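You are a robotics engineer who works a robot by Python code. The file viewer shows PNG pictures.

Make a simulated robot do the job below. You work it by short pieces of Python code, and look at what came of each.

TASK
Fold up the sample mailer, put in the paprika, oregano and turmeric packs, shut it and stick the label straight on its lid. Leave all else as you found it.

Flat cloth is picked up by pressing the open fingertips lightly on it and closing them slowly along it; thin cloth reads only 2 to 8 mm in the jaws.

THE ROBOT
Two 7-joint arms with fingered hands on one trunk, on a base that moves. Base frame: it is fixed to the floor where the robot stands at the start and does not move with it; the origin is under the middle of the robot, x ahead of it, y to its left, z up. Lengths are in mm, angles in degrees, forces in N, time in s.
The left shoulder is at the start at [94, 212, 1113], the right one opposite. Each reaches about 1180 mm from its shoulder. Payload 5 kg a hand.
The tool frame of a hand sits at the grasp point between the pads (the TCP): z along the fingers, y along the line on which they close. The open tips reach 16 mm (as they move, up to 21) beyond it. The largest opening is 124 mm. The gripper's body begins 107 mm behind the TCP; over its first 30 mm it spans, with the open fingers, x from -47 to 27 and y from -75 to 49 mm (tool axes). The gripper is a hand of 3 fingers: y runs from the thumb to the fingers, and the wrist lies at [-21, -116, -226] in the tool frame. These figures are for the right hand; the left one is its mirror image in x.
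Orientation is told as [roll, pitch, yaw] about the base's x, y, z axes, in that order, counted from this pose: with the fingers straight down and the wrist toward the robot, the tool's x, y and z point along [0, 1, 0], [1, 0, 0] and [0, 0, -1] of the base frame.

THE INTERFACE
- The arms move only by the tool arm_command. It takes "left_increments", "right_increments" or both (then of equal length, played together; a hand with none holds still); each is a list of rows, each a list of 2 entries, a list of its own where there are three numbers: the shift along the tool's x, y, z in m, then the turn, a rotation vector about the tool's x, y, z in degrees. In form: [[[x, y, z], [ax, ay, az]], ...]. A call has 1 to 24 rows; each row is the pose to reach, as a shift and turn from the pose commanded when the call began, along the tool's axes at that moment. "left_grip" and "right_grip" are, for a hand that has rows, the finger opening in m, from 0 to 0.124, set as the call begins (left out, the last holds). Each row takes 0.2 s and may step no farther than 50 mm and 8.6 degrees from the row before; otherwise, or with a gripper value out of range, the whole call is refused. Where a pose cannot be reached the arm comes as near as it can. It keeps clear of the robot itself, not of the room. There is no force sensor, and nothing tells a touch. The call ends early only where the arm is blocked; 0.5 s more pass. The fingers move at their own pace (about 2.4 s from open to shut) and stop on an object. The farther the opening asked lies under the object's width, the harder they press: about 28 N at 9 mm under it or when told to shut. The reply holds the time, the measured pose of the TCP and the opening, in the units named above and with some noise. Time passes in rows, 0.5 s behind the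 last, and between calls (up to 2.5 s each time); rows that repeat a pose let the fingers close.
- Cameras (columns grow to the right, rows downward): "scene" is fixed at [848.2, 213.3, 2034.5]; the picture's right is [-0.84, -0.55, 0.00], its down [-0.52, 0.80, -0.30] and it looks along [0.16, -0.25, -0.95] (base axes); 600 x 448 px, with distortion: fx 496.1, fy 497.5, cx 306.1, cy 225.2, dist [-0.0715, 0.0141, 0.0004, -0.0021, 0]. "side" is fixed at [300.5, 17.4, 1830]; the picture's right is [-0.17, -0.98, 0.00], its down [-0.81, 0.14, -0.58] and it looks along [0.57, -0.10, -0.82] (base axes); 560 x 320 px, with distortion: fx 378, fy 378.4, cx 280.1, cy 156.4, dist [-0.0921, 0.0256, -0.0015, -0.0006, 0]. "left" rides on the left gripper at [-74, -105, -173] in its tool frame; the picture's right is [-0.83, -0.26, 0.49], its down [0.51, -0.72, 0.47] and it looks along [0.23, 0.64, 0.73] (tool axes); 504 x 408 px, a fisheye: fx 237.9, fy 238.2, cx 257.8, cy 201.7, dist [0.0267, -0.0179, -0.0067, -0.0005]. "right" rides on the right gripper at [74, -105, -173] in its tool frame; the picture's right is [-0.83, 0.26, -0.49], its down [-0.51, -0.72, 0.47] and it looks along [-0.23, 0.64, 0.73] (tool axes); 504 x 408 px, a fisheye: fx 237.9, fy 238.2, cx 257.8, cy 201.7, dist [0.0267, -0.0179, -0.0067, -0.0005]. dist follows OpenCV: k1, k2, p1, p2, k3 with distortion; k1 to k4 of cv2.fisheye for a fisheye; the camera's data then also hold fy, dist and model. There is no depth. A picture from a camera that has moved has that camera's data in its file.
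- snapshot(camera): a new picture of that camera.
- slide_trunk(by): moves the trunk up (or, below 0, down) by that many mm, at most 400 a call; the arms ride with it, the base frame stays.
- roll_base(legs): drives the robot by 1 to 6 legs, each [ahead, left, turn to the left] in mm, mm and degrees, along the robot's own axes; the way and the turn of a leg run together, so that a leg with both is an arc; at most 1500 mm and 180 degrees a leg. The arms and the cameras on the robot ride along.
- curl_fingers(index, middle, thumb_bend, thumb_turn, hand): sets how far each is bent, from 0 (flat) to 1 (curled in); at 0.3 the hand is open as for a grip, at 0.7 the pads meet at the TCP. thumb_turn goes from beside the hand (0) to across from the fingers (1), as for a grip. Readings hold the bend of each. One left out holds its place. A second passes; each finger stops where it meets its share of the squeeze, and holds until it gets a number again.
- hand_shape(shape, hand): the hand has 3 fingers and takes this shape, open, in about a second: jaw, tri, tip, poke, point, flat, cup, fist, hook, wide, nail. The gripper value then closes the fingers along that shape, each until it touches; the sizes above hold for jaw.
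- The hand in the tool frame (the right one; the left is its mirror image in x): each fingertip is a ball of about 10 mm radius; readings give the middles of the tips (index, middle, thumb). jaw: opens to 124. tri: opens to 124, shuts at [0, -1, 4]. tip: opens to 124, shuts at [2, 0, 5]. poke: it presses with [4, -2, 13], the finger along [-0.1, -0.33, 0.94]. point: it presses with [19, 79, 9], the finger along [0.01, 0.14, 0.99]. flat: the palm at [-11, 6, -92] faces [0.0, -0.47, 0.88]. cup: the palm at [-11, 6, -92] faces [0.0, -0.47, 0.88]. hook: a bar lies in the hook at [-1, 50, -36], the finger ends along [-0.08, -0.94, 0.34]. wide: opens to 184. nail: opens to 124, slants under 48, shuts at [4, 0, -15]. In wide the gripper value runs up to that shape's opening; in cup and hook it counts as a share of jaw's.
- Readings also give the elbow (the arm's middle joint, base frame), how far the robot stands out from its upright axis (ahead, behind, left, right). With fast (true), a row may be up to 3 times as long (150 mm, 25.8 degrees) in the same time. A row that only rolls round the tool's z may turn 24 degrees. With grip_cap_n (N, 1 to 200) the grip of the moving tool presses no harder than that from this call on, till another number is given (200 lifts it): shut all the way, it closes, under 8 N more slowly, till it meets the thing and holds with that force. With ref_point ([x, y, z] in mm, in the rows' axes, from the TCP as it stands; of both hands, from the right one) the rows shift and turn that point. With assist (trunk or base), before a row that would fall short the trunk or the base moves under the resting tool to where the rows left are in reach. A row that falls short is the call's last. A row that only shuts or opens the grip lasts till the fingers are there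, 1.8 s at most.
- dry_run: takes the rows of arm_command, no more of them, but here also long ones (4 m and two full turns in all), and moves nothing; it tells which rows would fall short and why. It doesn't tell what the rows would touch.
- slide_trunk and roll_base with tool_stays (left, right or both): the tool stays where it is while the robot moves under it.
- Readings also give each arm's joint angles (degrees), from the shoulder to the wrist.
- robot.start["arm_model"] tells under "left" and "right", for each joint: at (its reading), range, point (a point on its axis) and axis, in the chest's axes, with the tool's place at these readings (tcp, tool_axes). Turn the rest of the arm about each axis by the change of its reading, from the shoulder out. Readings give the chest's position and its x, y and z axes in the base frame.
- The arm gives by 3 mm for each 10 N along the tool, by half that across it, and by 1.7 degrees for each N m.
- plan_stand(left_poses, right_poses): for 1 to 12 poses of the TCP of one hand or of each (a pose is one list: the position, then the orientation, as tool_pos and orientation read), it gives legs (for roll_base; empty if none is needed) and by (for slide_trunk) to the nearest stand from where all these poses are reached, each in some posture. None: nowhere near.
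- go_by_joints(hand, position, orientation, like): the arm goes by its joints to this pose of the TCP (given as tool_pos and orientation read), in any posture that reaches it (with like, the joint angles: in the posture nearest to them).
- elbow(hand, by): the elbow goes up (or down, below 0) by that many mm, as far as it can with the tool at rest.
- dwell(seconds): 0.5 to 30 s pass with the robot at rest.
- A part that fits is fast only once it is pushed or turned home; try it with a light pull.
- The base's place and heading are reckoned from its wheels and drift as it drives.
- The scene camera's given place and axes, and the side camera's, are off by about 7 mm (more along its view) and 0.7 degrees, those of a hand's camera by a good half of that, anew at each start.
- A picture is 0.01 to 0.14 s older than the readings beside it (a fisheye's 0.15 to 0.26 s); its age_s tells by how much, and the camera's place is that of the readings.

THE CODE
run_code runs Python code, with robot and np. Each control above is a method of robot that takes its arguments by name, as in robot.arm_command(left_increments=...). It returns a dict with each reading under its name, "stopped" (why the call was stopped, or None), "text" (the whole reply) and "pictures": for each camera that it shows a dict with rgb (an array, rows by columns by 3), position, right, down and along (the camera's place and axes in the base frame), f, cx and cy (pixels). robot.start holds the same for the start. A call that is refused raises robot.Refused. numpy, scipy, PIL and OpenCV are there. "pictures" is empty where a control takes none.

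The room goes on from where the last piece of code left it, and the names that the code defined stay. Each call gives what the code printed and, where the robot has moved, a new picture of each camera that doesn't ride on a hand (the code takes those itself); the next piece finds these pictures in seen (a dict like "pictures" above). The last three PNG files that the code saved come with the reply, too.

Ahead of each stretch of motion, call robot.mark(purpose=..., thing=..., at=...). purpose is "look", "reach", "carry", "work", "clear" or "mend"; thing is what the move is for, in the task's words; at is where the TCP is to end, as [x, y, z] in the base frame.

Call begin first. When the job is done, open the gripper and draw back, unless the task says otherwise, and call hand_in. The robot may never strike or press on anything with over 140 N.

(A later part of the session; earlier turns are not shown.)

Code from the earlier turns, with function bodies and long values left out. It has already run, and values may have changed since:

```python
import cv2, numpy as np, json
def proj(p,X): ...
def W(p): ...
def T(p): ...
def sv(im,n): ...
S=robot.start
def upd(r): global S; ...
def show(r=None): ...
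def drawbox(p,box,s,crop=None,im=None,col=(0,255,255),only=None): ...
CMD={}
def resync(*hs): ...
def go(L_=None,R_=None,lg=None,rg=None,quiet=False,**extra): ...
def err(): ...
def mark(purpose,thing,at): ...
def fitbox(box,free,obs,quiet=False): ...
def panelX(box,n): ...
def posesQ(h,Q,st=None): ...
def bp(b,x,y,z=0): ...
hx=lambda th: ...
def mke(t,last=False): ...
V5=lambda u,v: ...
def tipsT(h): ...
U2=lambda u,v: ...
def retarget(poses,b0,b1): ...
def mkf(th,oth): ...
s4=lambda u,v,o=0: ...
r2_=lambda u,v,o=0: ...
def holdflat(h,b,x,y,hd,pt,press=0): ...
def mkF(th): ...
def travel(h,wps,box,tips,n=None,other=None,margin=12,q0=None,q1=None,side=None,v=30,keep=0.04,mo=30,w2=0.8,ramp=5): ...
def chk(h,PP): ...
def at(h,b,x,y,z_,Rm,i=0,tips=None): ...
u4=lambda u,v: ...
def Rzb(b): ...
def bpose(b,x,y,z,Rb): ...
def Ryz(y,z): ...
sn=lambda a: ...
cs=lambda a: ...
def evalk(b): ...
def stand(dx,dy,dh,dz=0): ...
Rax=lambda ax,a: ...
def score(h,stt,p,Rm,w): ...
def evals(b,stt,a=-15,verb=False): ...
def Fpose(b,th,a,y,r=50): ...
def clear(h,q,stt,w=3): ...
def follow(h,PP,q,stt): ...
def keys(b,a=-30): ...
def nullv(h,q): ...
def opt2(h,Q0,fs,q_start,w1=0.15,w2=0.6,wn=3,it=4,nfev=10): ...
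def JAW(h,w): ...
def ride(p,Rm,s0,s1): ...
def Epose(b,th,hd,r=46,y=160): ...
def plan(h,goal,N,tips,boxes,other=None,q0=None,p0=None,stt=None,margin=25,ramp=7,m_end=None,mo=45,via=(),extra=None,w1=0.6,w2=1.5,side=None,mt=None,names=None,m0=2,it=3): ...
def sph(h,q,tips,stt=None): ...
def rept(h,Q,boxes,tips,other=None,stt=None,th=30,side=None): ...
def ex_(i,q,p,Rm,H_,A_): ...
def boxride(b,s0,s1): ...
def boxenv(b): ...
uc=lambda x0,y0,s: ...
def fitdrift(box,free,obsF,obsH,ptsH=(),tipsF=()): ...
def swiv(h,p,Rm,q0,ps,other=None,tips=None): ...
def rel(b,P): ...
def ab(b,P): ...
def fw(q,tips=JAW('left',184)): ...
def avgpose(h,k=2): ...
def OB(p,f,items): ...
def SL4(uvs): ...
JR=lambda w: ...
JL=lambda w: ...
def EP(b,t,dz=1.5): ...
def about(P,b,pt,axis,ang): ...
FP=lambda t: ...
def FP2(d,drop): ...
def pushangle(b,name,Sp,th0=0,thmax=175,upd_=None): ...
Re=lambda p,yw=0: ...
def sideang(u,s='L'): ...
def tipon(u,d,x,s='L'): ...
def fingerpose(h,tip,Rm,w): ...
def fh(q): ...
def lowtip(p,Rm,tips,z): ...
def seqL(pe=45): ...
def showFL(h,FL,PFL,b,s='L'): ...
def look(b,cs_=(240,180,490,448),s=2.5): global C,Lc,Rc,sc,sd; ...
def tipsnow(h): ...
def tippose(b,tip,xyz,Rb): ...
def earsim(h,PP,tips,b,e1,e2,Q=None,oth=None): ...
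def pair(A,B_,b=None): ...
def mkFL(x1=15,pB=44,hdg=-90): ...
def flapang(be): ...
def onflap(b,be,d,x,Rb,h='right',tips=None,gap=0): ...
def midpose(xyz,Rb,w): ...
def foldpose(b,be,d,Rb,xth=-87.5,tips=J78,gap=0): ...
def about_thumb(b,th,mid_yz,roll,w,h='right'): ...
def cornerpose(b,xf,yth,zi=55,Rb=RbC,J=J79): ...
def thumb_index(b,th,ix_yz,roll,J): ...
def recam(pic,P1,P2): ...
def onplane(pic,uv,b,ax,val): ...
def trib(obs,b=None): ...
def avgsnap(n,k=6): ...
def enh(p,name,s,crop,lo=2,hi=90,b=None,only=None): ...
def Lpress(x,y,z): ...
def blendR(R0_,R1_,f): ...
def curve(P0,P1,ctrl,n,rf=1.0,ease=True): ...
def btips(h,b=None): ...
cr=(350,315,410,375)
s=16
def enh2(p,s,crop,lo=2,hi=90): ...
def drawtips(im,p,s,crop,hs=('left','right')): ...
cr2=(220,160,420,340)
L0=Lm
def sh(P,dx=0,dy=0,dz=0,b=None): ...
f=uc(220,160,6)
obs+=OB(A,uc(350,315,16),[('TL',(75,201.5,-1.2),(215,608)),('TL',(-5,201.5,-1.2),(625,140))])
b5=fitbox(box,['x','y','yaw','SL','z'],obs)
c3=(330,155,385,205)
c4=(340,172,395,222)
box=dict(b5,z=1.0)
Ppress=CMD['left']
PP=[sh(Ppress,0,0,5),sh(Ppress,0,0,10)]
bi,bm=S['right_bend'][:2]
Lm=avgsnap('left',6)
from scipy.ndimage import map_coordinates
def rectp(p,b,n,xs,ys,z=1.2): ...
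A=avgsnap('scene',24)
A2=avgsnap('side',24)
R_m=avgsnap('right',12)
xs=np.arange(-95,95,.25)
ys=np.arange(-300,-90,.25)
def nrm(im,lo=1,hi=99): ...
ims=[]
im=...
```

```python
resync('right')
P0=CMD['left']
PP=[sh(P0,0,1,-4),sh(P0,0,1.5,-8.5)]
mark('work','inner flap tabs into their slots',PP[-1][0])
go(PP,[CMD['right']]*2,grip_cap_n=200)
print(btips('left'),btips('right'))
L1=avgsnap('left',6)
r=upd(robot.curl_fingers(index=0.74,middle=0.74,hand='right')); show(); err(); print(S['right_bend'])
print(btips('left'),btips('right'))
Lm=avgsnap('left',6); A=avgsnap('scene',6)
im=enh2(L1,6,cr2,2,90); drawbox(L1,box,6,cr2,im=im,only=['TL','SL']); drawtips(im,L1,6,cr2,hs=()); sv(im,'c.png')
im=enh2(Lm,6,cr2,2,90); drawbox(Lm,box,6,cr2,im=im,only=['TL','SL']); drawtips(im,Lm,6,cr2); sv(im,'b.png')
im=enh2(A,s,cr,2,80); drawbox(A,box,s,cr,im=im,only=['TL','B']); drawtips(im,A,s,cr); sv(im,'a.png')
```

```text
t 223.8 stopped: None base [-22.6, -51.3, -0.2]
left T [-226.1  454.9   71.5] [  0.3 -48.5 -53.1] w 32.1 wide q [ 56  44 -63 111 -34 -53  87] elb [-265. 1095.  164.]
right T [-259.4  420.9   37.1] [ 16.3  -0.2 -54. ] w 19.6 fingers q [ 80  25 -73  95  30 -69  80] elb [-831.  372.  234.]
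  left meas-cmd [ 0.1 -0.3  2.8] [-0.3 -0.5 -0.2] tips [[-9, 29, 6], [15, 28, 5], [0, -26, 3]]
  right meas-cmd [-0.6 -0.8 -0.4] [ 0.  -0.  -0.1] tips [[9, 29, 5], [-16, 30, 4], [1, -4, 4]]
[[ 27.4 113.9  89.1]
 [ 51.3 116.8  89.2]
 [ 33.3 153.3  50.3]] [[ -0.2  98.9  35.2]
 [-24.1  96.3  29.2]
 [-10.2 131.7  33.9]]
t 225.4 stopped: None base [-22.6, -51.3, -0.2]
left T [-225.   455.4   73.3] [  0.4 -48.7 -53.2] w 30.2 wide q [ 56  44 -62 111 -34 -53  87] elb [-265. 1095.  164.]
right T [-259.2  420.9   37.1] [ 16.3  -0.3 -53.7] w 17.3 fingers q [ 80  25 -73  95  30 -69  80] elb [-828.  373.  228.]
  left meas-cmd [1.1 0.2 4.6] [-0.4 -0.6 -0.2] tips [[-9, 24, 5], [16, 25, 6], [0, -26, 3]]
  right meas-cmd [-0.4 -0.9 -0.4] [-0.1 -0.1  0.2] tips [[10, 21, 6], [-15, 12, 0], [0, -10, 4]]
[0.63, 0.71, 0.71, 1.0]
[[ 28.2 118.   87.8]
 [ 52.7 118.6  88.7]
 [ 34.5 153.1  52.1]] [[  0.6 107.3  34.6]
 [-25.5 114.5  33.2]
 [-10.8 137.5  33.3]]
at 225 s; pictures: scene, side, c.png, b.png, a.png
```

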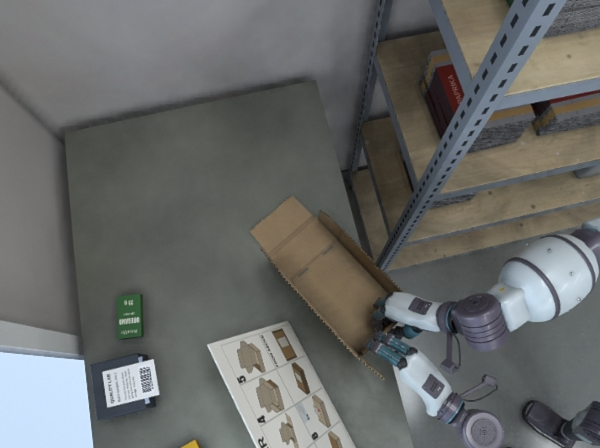

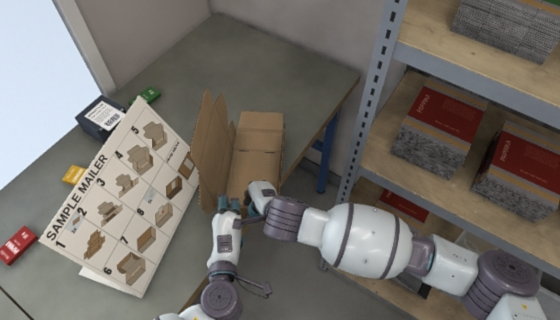

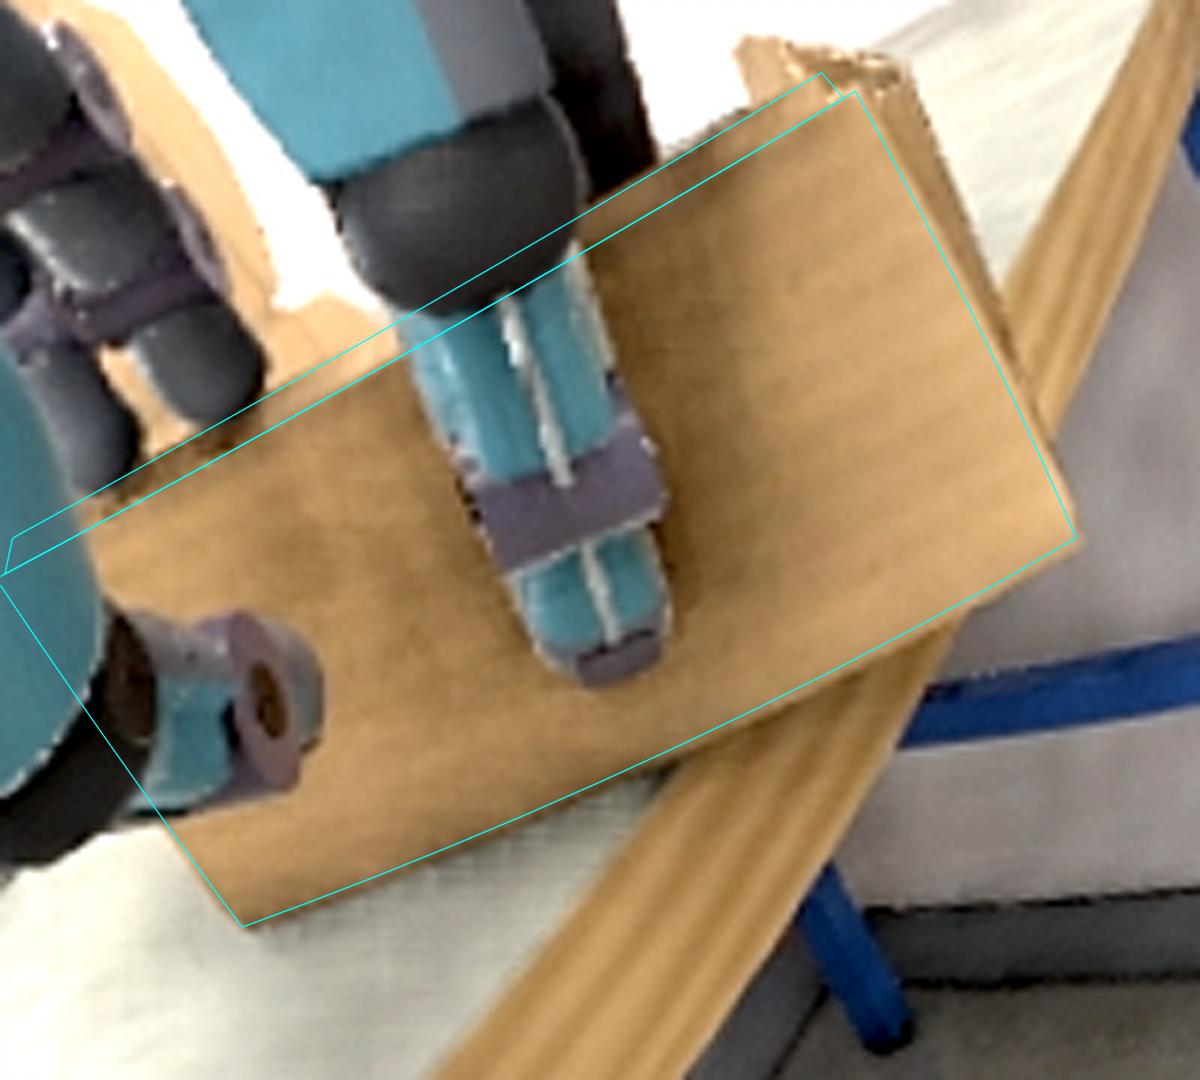

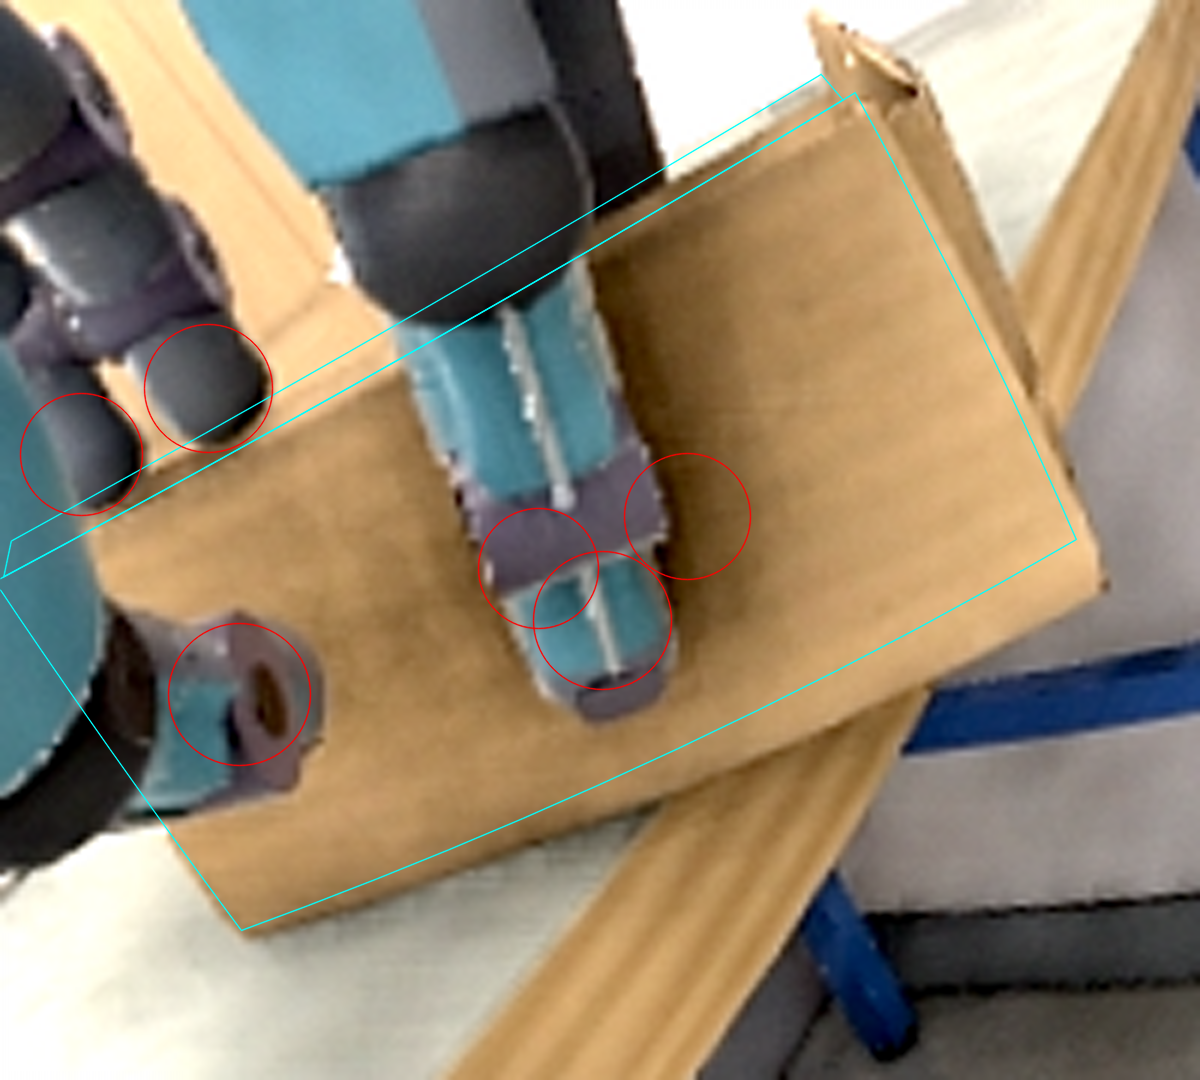

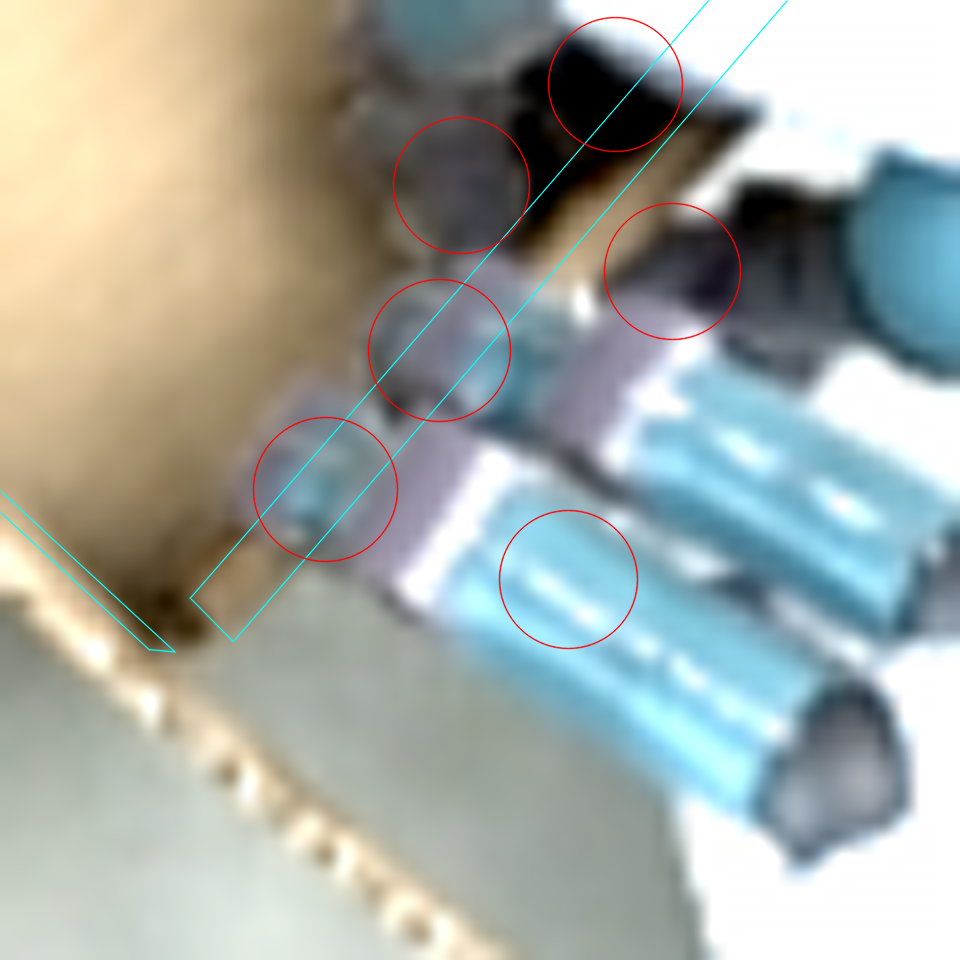

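```python
Lm=avgsnap('left',12); A=avgsnap('scene',8)
t,_=tipsnow('right'); print([rel(box,(x,np.eye(3)))[0].round(1) for x in t])
im=enh2(Lm,20,c3,2,70); sv(im,'a.png')
sv(enh2(A,6,(235,180,405,390),2,85),'b.png')
sv(enh2(Lm,14,(225,200,300,255),2,90),'c.png')
```

```text
[array([  0.9, 106.8,  33. ]), array([-24.7, 114.8,  31. ]), array([-10.2, 137.4,  32. ])]
at 225 s; pictures: scene, side, a.png, b.png, c.png
```

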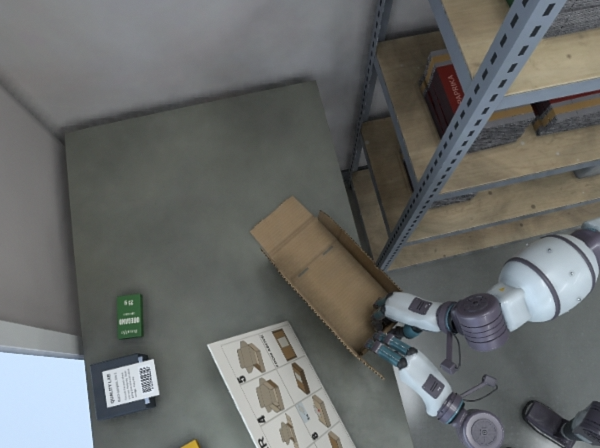

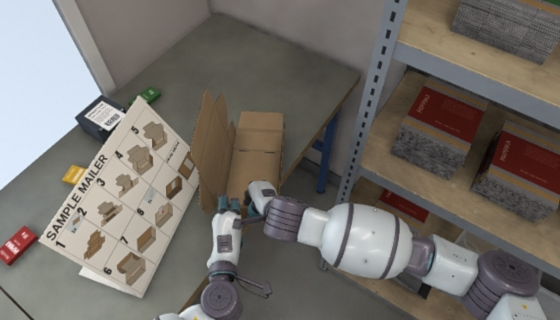

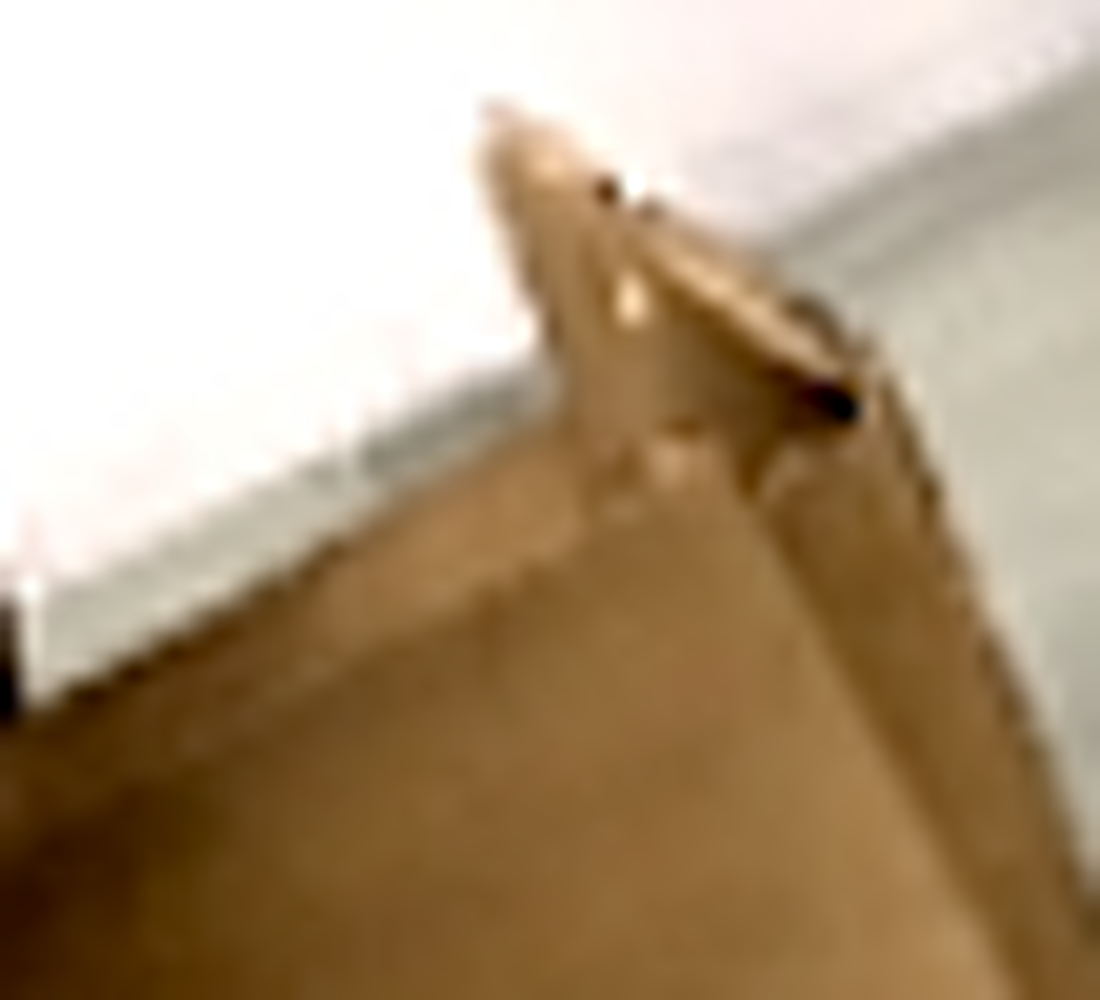

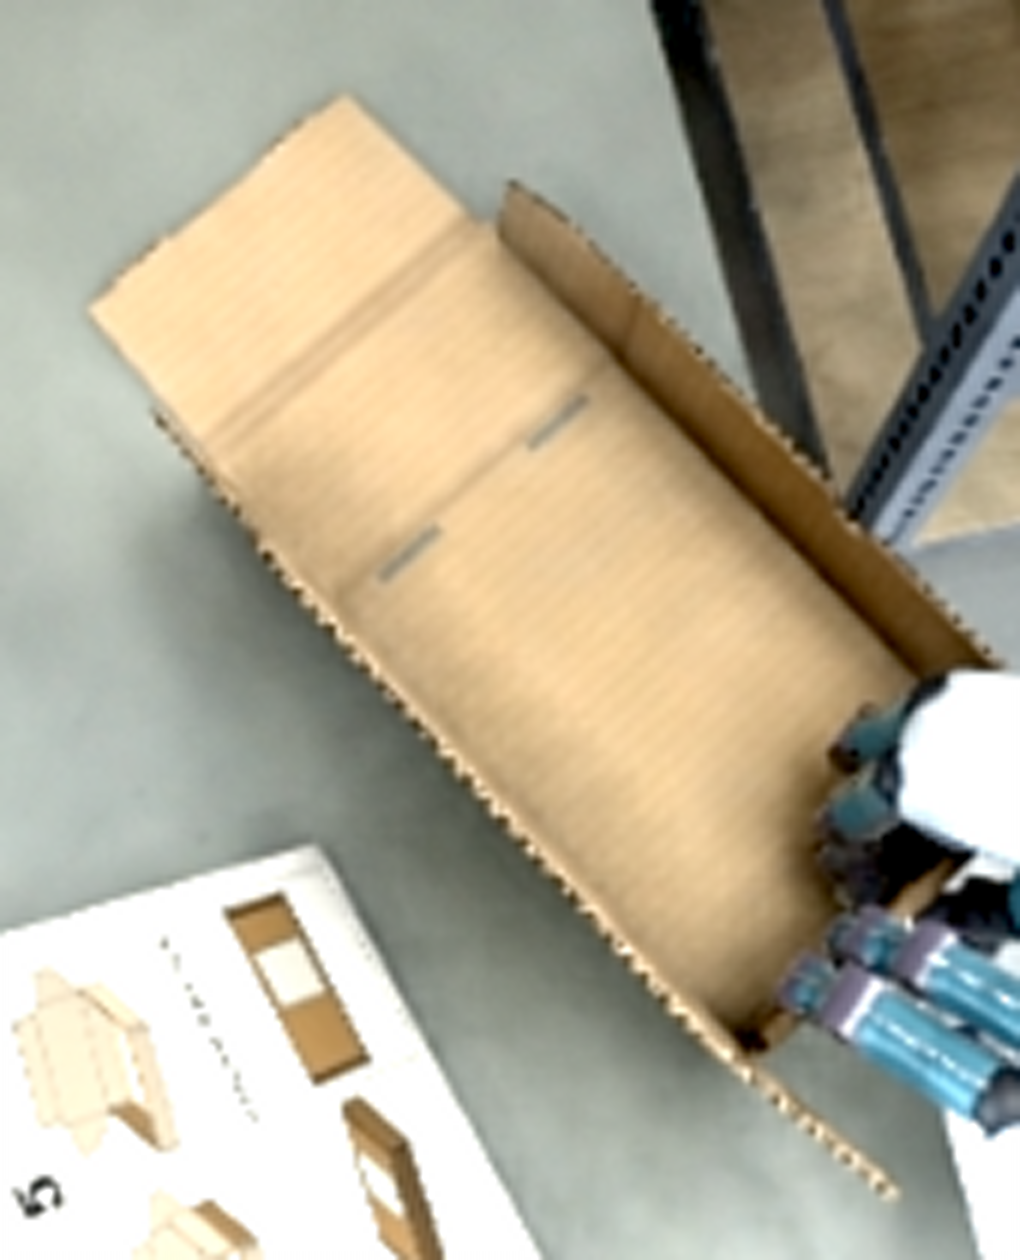

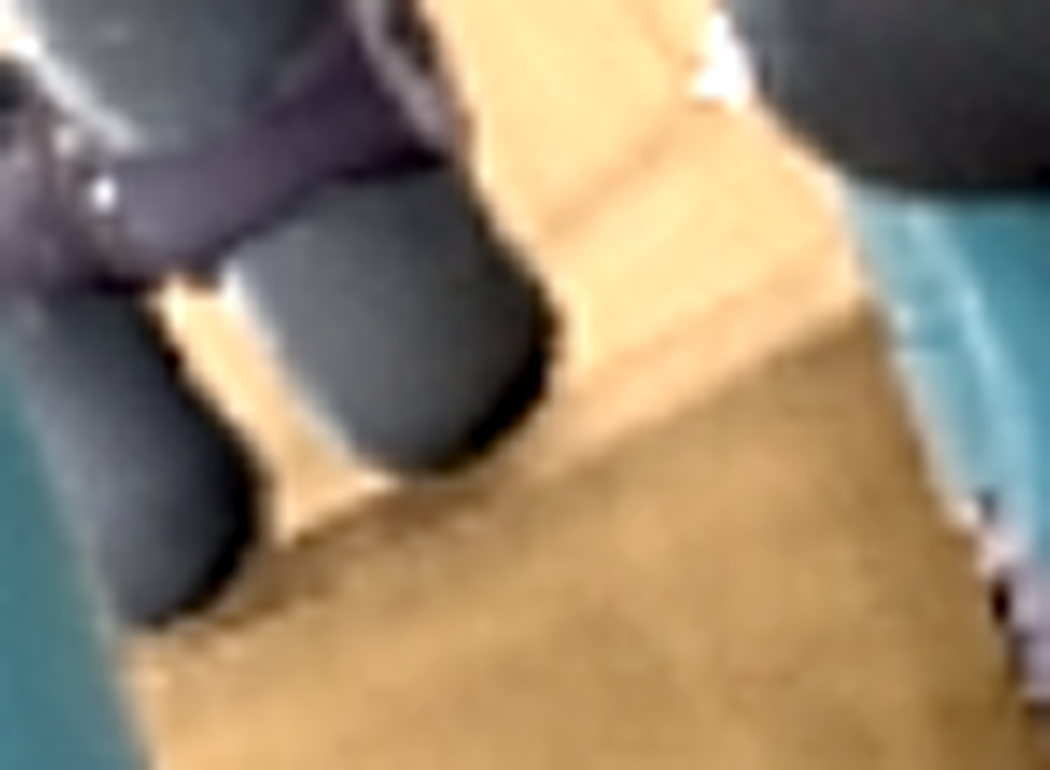

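```python
P0=CMD['left']
PP=[sh(P0,0,0.5,-3),sh(P0,0,1,-6)]
go(PP,None)
L1=avgsnap('left',10)
r=upd(robot.curl_fingers(index=0.575,middle=0.62,hand='right')); show(); err(); print(S['right_bend'])
print(btips('left'),btips('right'))
Lm=avgsnap('left',10); A=avgsnap('scene',6)
c3=(330,150,385,200)
sv(enh2(L1,20,c3,2,70),'c.png'); sv(enh2(Lm,20,c3,2,70),'b.png')
im=enh2(A,s,cr,2,80); drawbox(A,box,s,cr,im=im,only=['TL','B']); drawtips(im,A,s,cr); sv(im,'a.png')
```

```text
t 226.2 stopped: None base [-22.6, -51.3, -0.2]
left T [-226.8  455.7   71.4] [  0.4 -49.1 -53.2] w 31.6 wide q [ 56  44 -63 111 -35 -53  88] elb [-263. 1095.  162.]
right T [-259.3  420.9   36.7] [ 16.2  -0.3 -53.7] w 17.3 fingers q [ 80  25 -73  95  30 -69  80] elb [-826.  370.  229.]
  left meas-cmd [-0.1 -0.3  8.7] [-0.7 -0.9 -0.2] tips [[-9, 26, 5], [15, 26, 5], [0, -26, 3]]
  right meas-cmd [-0.5 -0.9 -0.8] [-0.1  0.   0.2] tips [[10, 21, 6], [-15, 12, 0], [0, -10, 4]]
t 228.2 stopped: None base [-22.6, -51.3, -0.2]
left T [-226.6  454.5   72. ] [  0.5 -49.1 -53.3] w 31.6 wide q [ 56  44 -63 110 -35 -53  88] elb [-266. 1092.  163.]
right T [-259.5  421.7   36.3] [ 16.2  -0.4 -53.9] w 26.6 fingers q [ 80  25 -73  94  30 -69  80] elb [-828.  370.  229.]
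  left meas-cmd [ 0.  -1.5  9.3] [-0.7 -0.9 -0.2] tips [[-8, 24, 5], [16, 24, 5], [0, -26, 3]]
  right meas-cmd [-0.7 -0.1 -1.2] [-0.2 -0.  -0. ] tips [[9, 30, 5], [-16, 24, 0], [0, -11, 5]]
[0.57, 0.63, 0.73, 1.0]
[[ 27.7 118.4  86.7]
 [ 51.5 119.8  87. ]
 [ 32.7 153.1  50.7]] [[ -0.1  99.   34.4]
 [-25.4 102.7  32.3]
 [-10.5 138.8  31.9]]
at 228 s; pictures: scene, side, c.png, b.png, a.png
```

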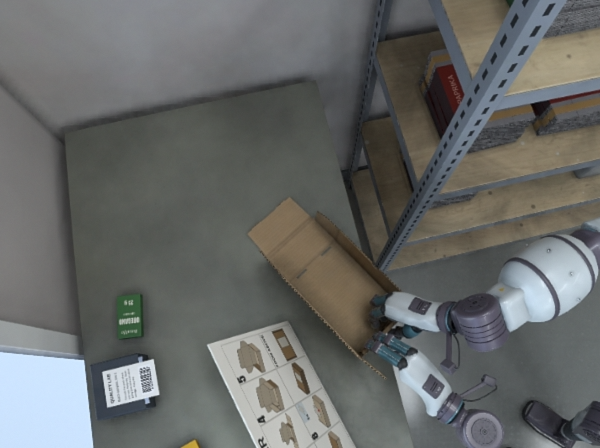

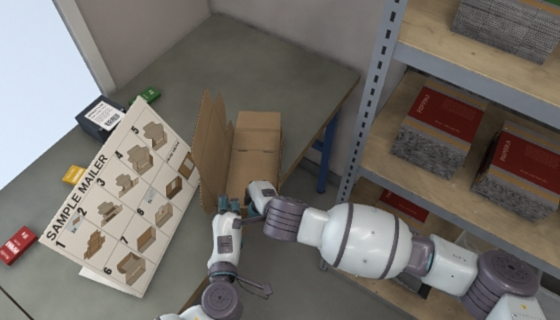

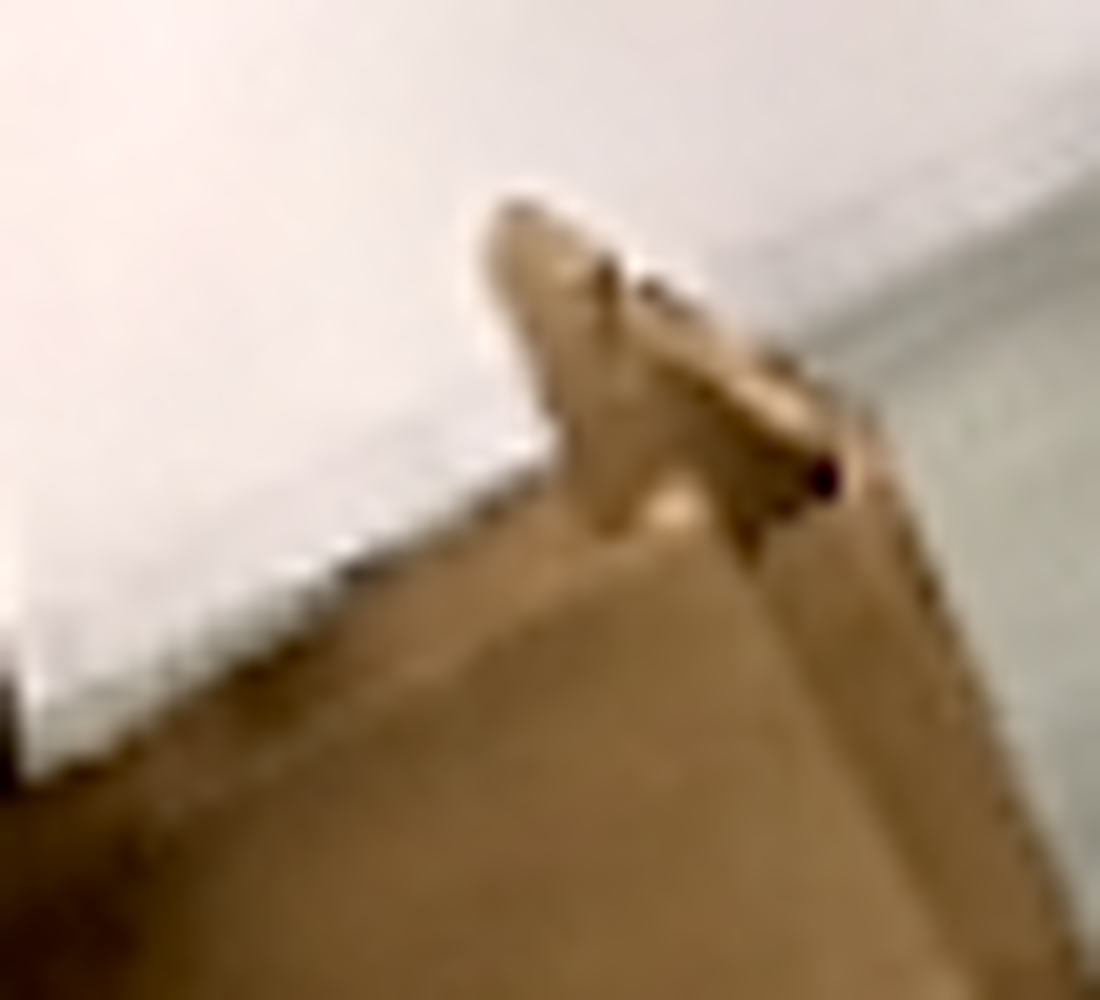

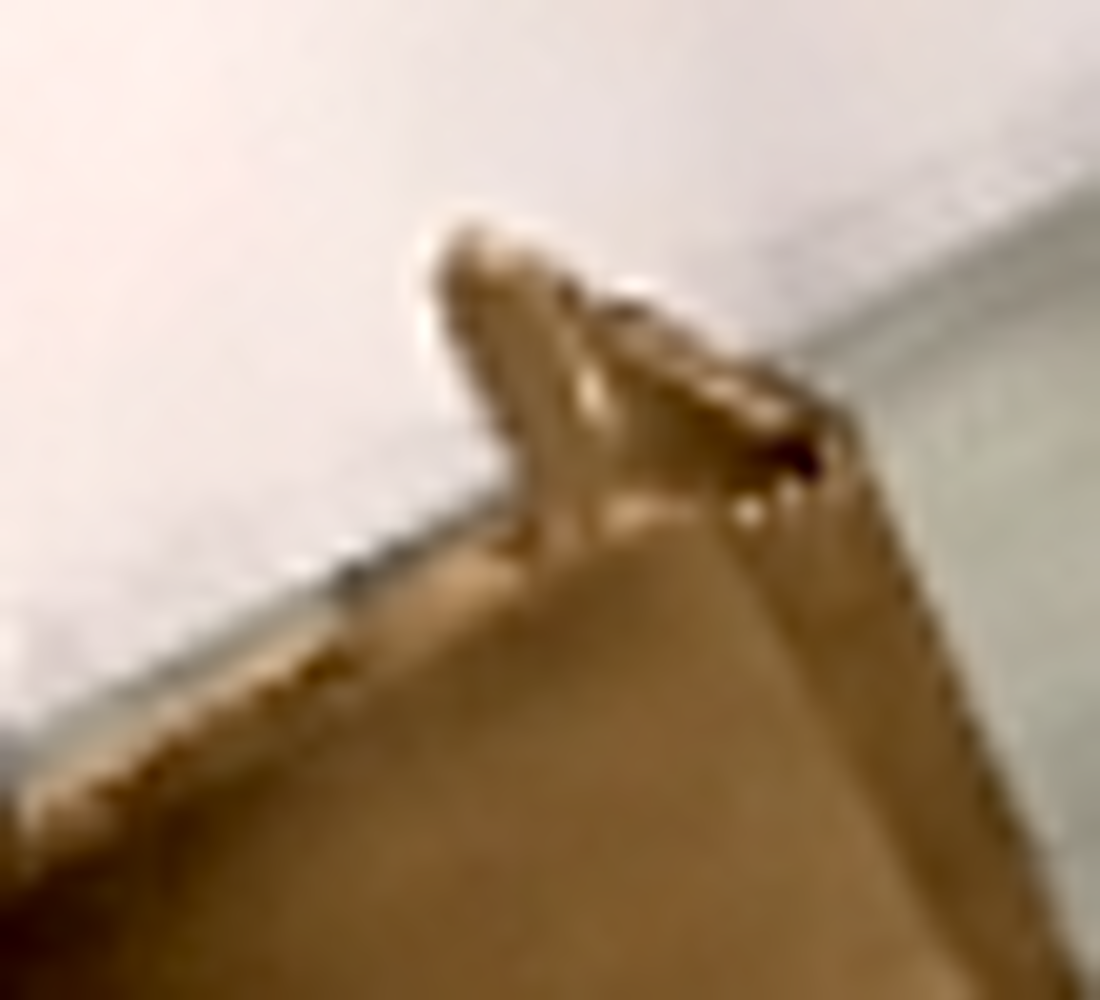

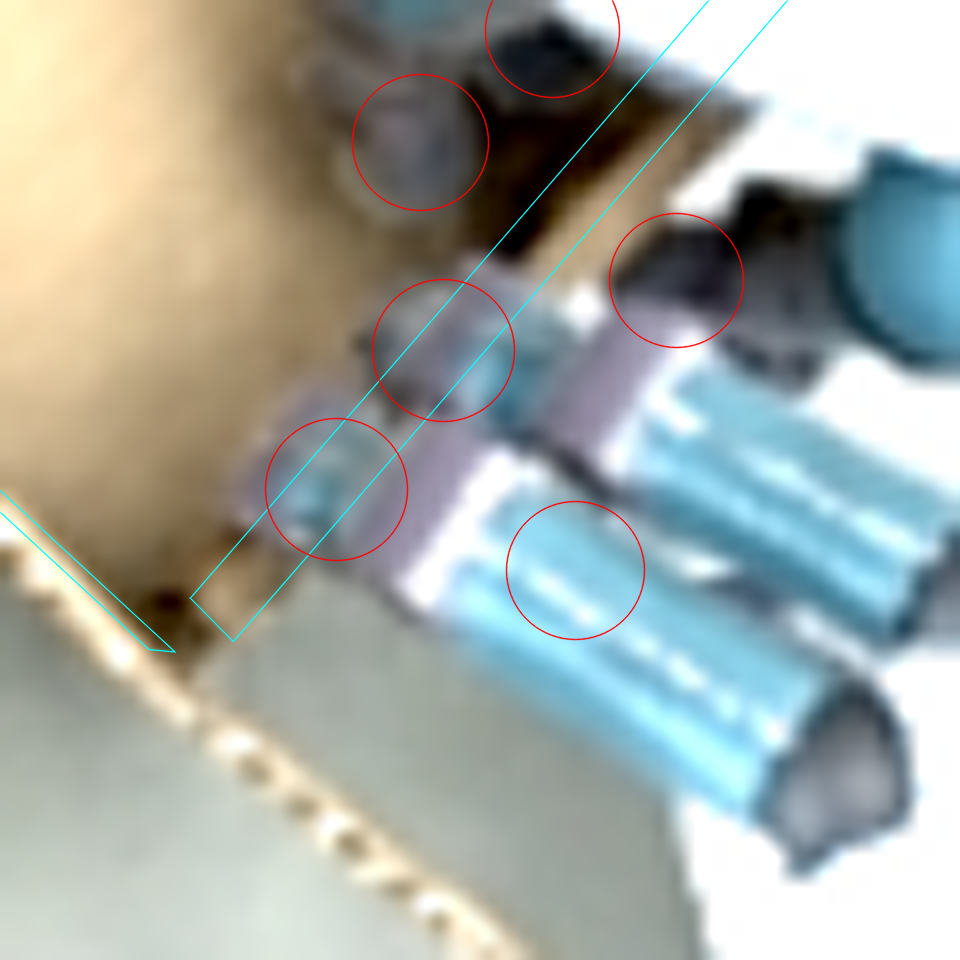

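```python
P0=CMD['left']
PP=[sh(P0,0,0,5),sh(P0,0,0,10),sh(P0,0,0,15),sh(P0,0,1,20),sh(P0,0,2,25)]
mark('clear','near side wall of the mailer',PP[-1][0])
go(PP,None)
print(btips('left'),btips('right'))
Lm=avgsnap('left',10); A=avgsnap('scene',8)
c5=(335,165,390,215)
sv(enh2(Lm,20,c5,2,70),'b.png'); sv(enh2(Lm,6,cr2,2,90),'c.png')
im=enh2(A,s,cr,2,80); drawbox(A,box,s,cr,im=im,only=['TL','B']); drawtips(im,A,s,cr); sv(im,'a.png')
```

```text
t 230.4 stopped: None base [-22.6, -51.3, -0.2]
left T [-228.1  456.1   88. ] [  0.2 -47.9 -53.1] w 30.2 wide q [ 58  45 -63 113 -31 -54  86] elb [-257. 1094.  172.]
right T [-257.7  420.1   35.4] [ 16.1  -0.4 -53.8] w 25.8 fingers q [ 80  25 -73  94  30 -69  80] elb [-828.  370.  229.]
  left meas-cmd [-0.3 -1.6  0.3] [ 0.2 -0.  -0.3] tips [[-8, 24, 5], [16, 24, 4], [0, -26, 3]]
  right meas-cmd [ 1.  -1.6 -2.1] [-0.3  0.   0.1] tips [[9, 30, 5], [-16, 24, 0], [0, -11, 5]]
[[ 27.4 120.2 102.3]
 [ 50.6 122.6 103.5]
 [ 32.2 155.6  67. ]] [[  0.6  96.8  33.5]
 [-24.7 100.5  31.5]
 [ -9.9 136.6  31. ]]
at 230 s; pictures: scene, side, b.png, c.png, a.png
```

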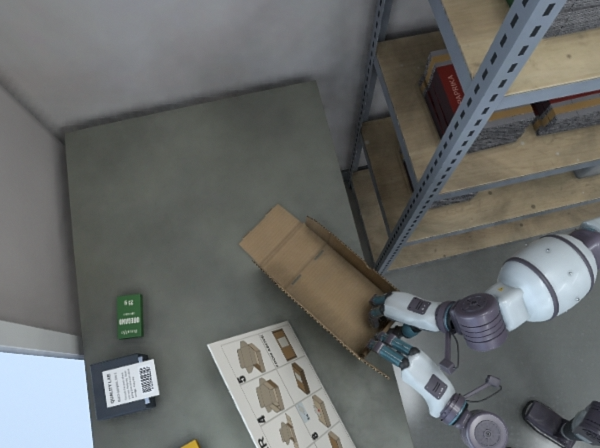

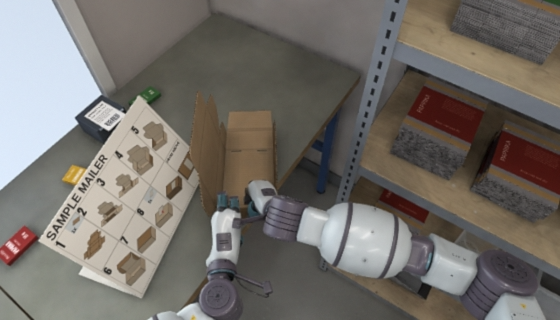

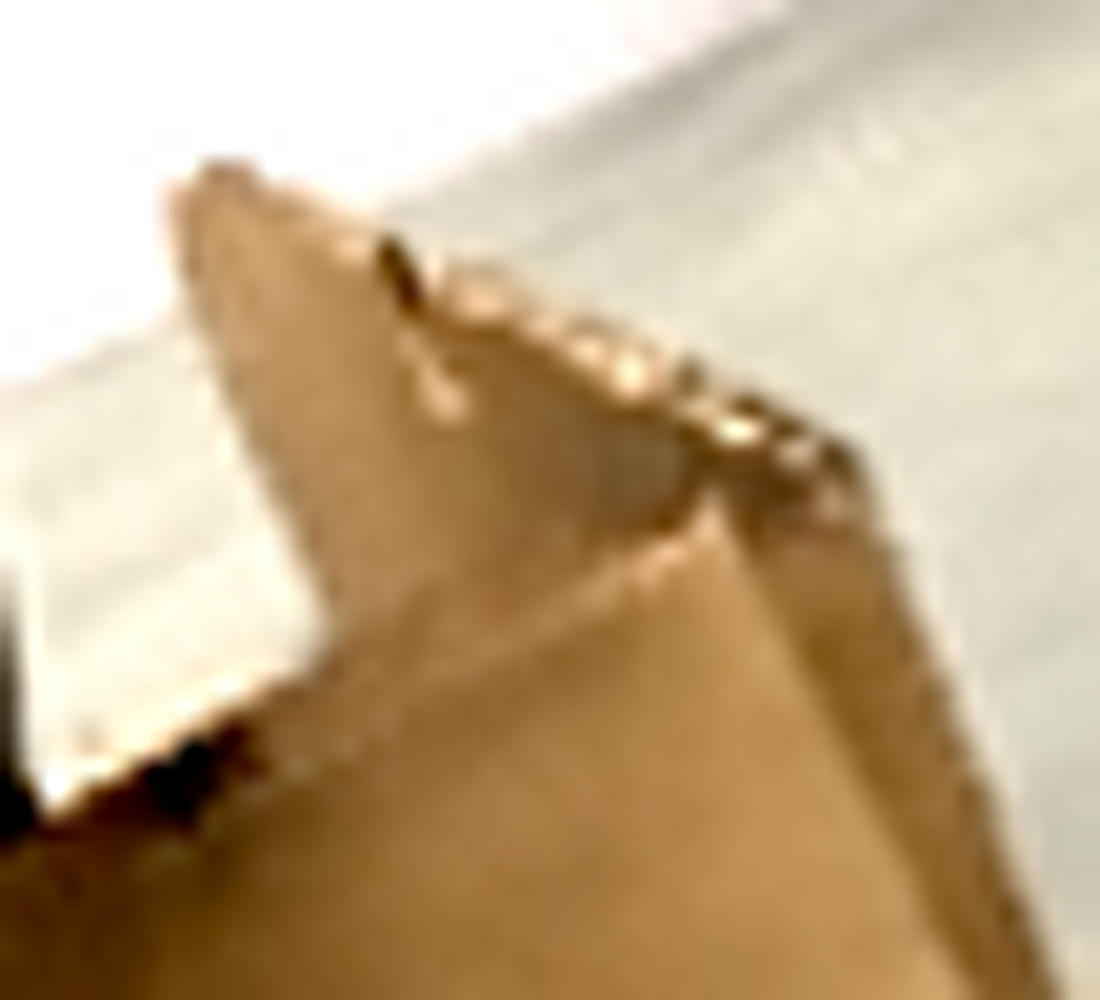

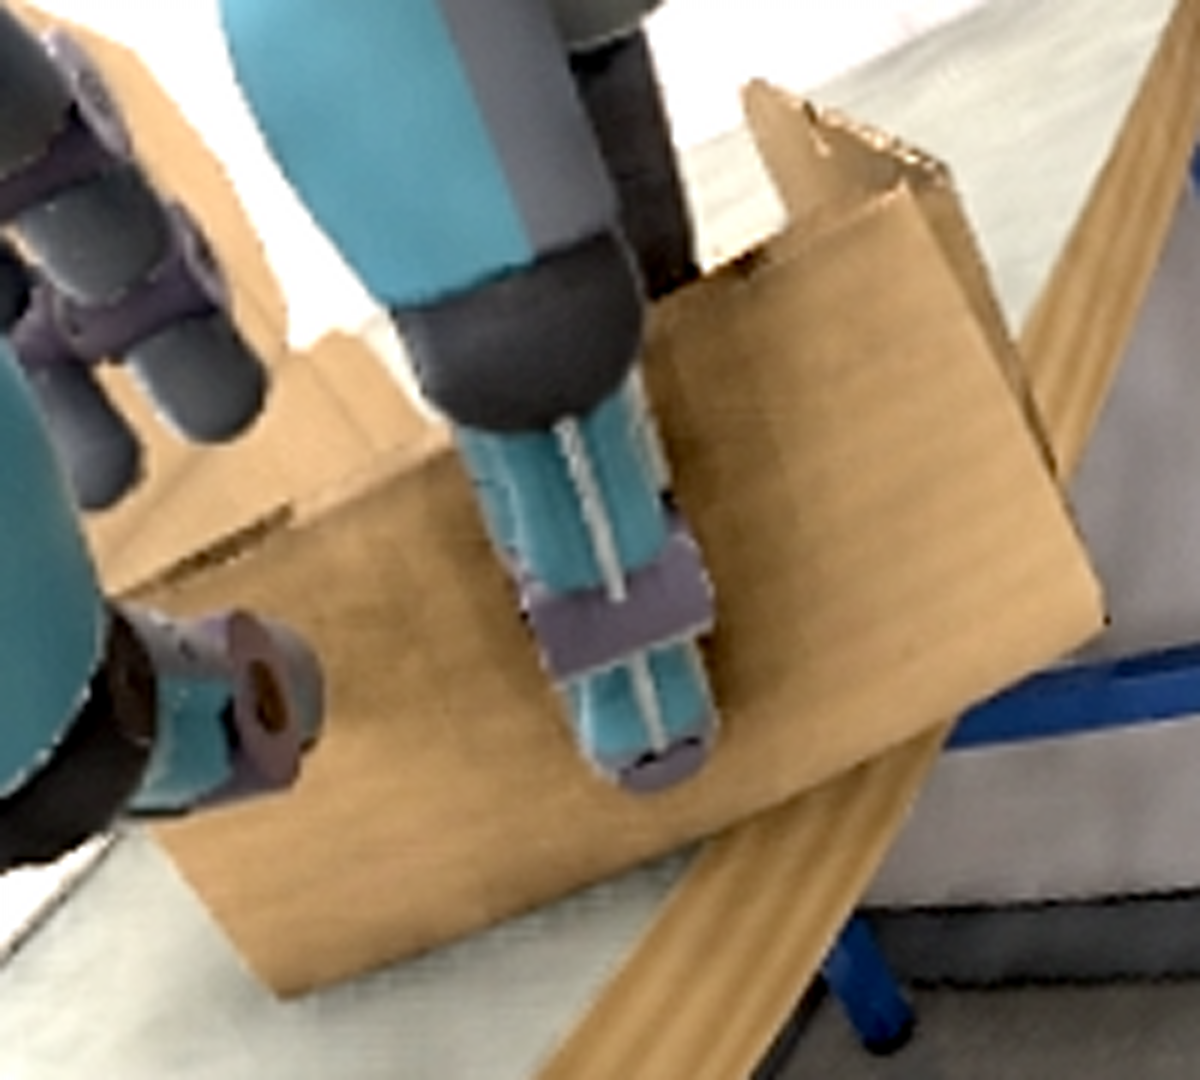

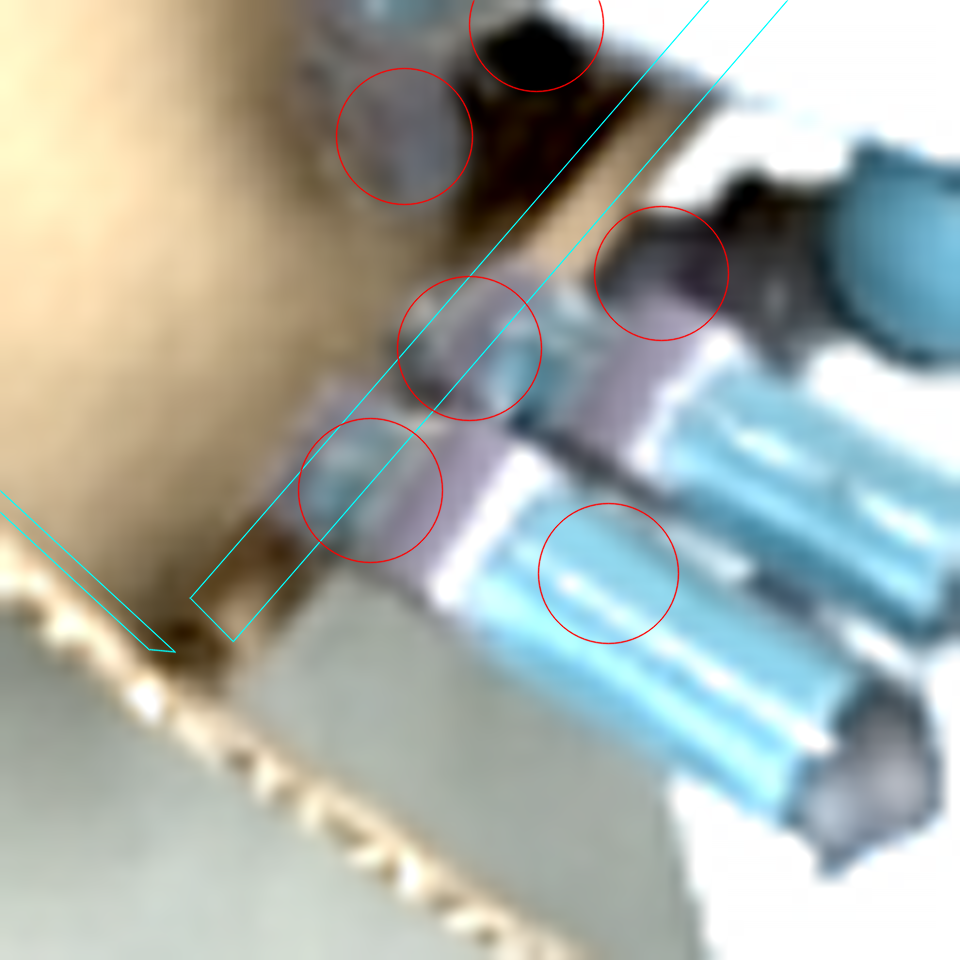

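```python
sv(enh2(A,6,(228,180,408,390),2,85),'a.png')
print(robot.start['arm_model']['right'])
```

```text
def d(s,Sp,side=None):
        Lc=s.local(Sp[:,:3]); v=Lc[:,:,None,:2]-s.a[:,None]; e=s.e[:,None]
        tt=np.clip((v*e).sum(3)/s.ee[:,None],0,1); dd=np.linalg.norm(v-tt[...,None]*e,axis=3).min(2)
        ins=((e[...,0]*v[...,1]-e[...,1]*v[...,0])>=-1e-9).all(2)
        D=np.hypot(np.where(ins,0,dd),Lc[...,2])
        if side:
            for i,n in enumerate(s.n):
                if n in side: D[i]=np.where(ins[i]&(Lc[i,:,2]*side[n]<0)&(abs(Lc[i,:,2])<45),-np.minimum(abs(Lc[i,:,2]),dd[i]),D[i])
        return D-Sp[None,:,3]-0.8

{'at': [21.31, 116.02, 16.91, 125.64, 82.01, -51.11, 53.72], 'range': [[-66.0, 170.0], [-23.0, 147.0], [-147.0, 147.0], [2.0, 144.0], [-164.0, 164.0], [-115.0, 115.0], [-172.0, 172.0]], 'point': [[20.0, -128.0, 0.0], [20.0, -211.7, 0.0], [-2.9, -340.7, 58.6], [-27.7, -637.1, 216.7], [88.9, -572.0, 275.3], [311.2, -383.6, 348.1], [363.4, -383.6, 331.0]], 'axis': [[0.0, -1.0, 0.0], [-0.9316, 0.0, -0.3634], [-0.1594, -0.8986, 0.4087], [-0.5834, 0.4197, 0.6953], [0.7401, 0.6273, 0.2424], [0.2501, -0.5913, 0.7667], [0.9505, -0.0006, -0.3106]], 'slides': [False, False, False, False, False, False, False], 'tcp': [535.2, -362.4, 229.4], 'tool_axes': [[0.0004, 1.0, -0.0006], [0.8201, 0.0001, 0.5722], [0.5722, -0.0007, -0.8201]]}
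at 230 s; pictures: a.png
```

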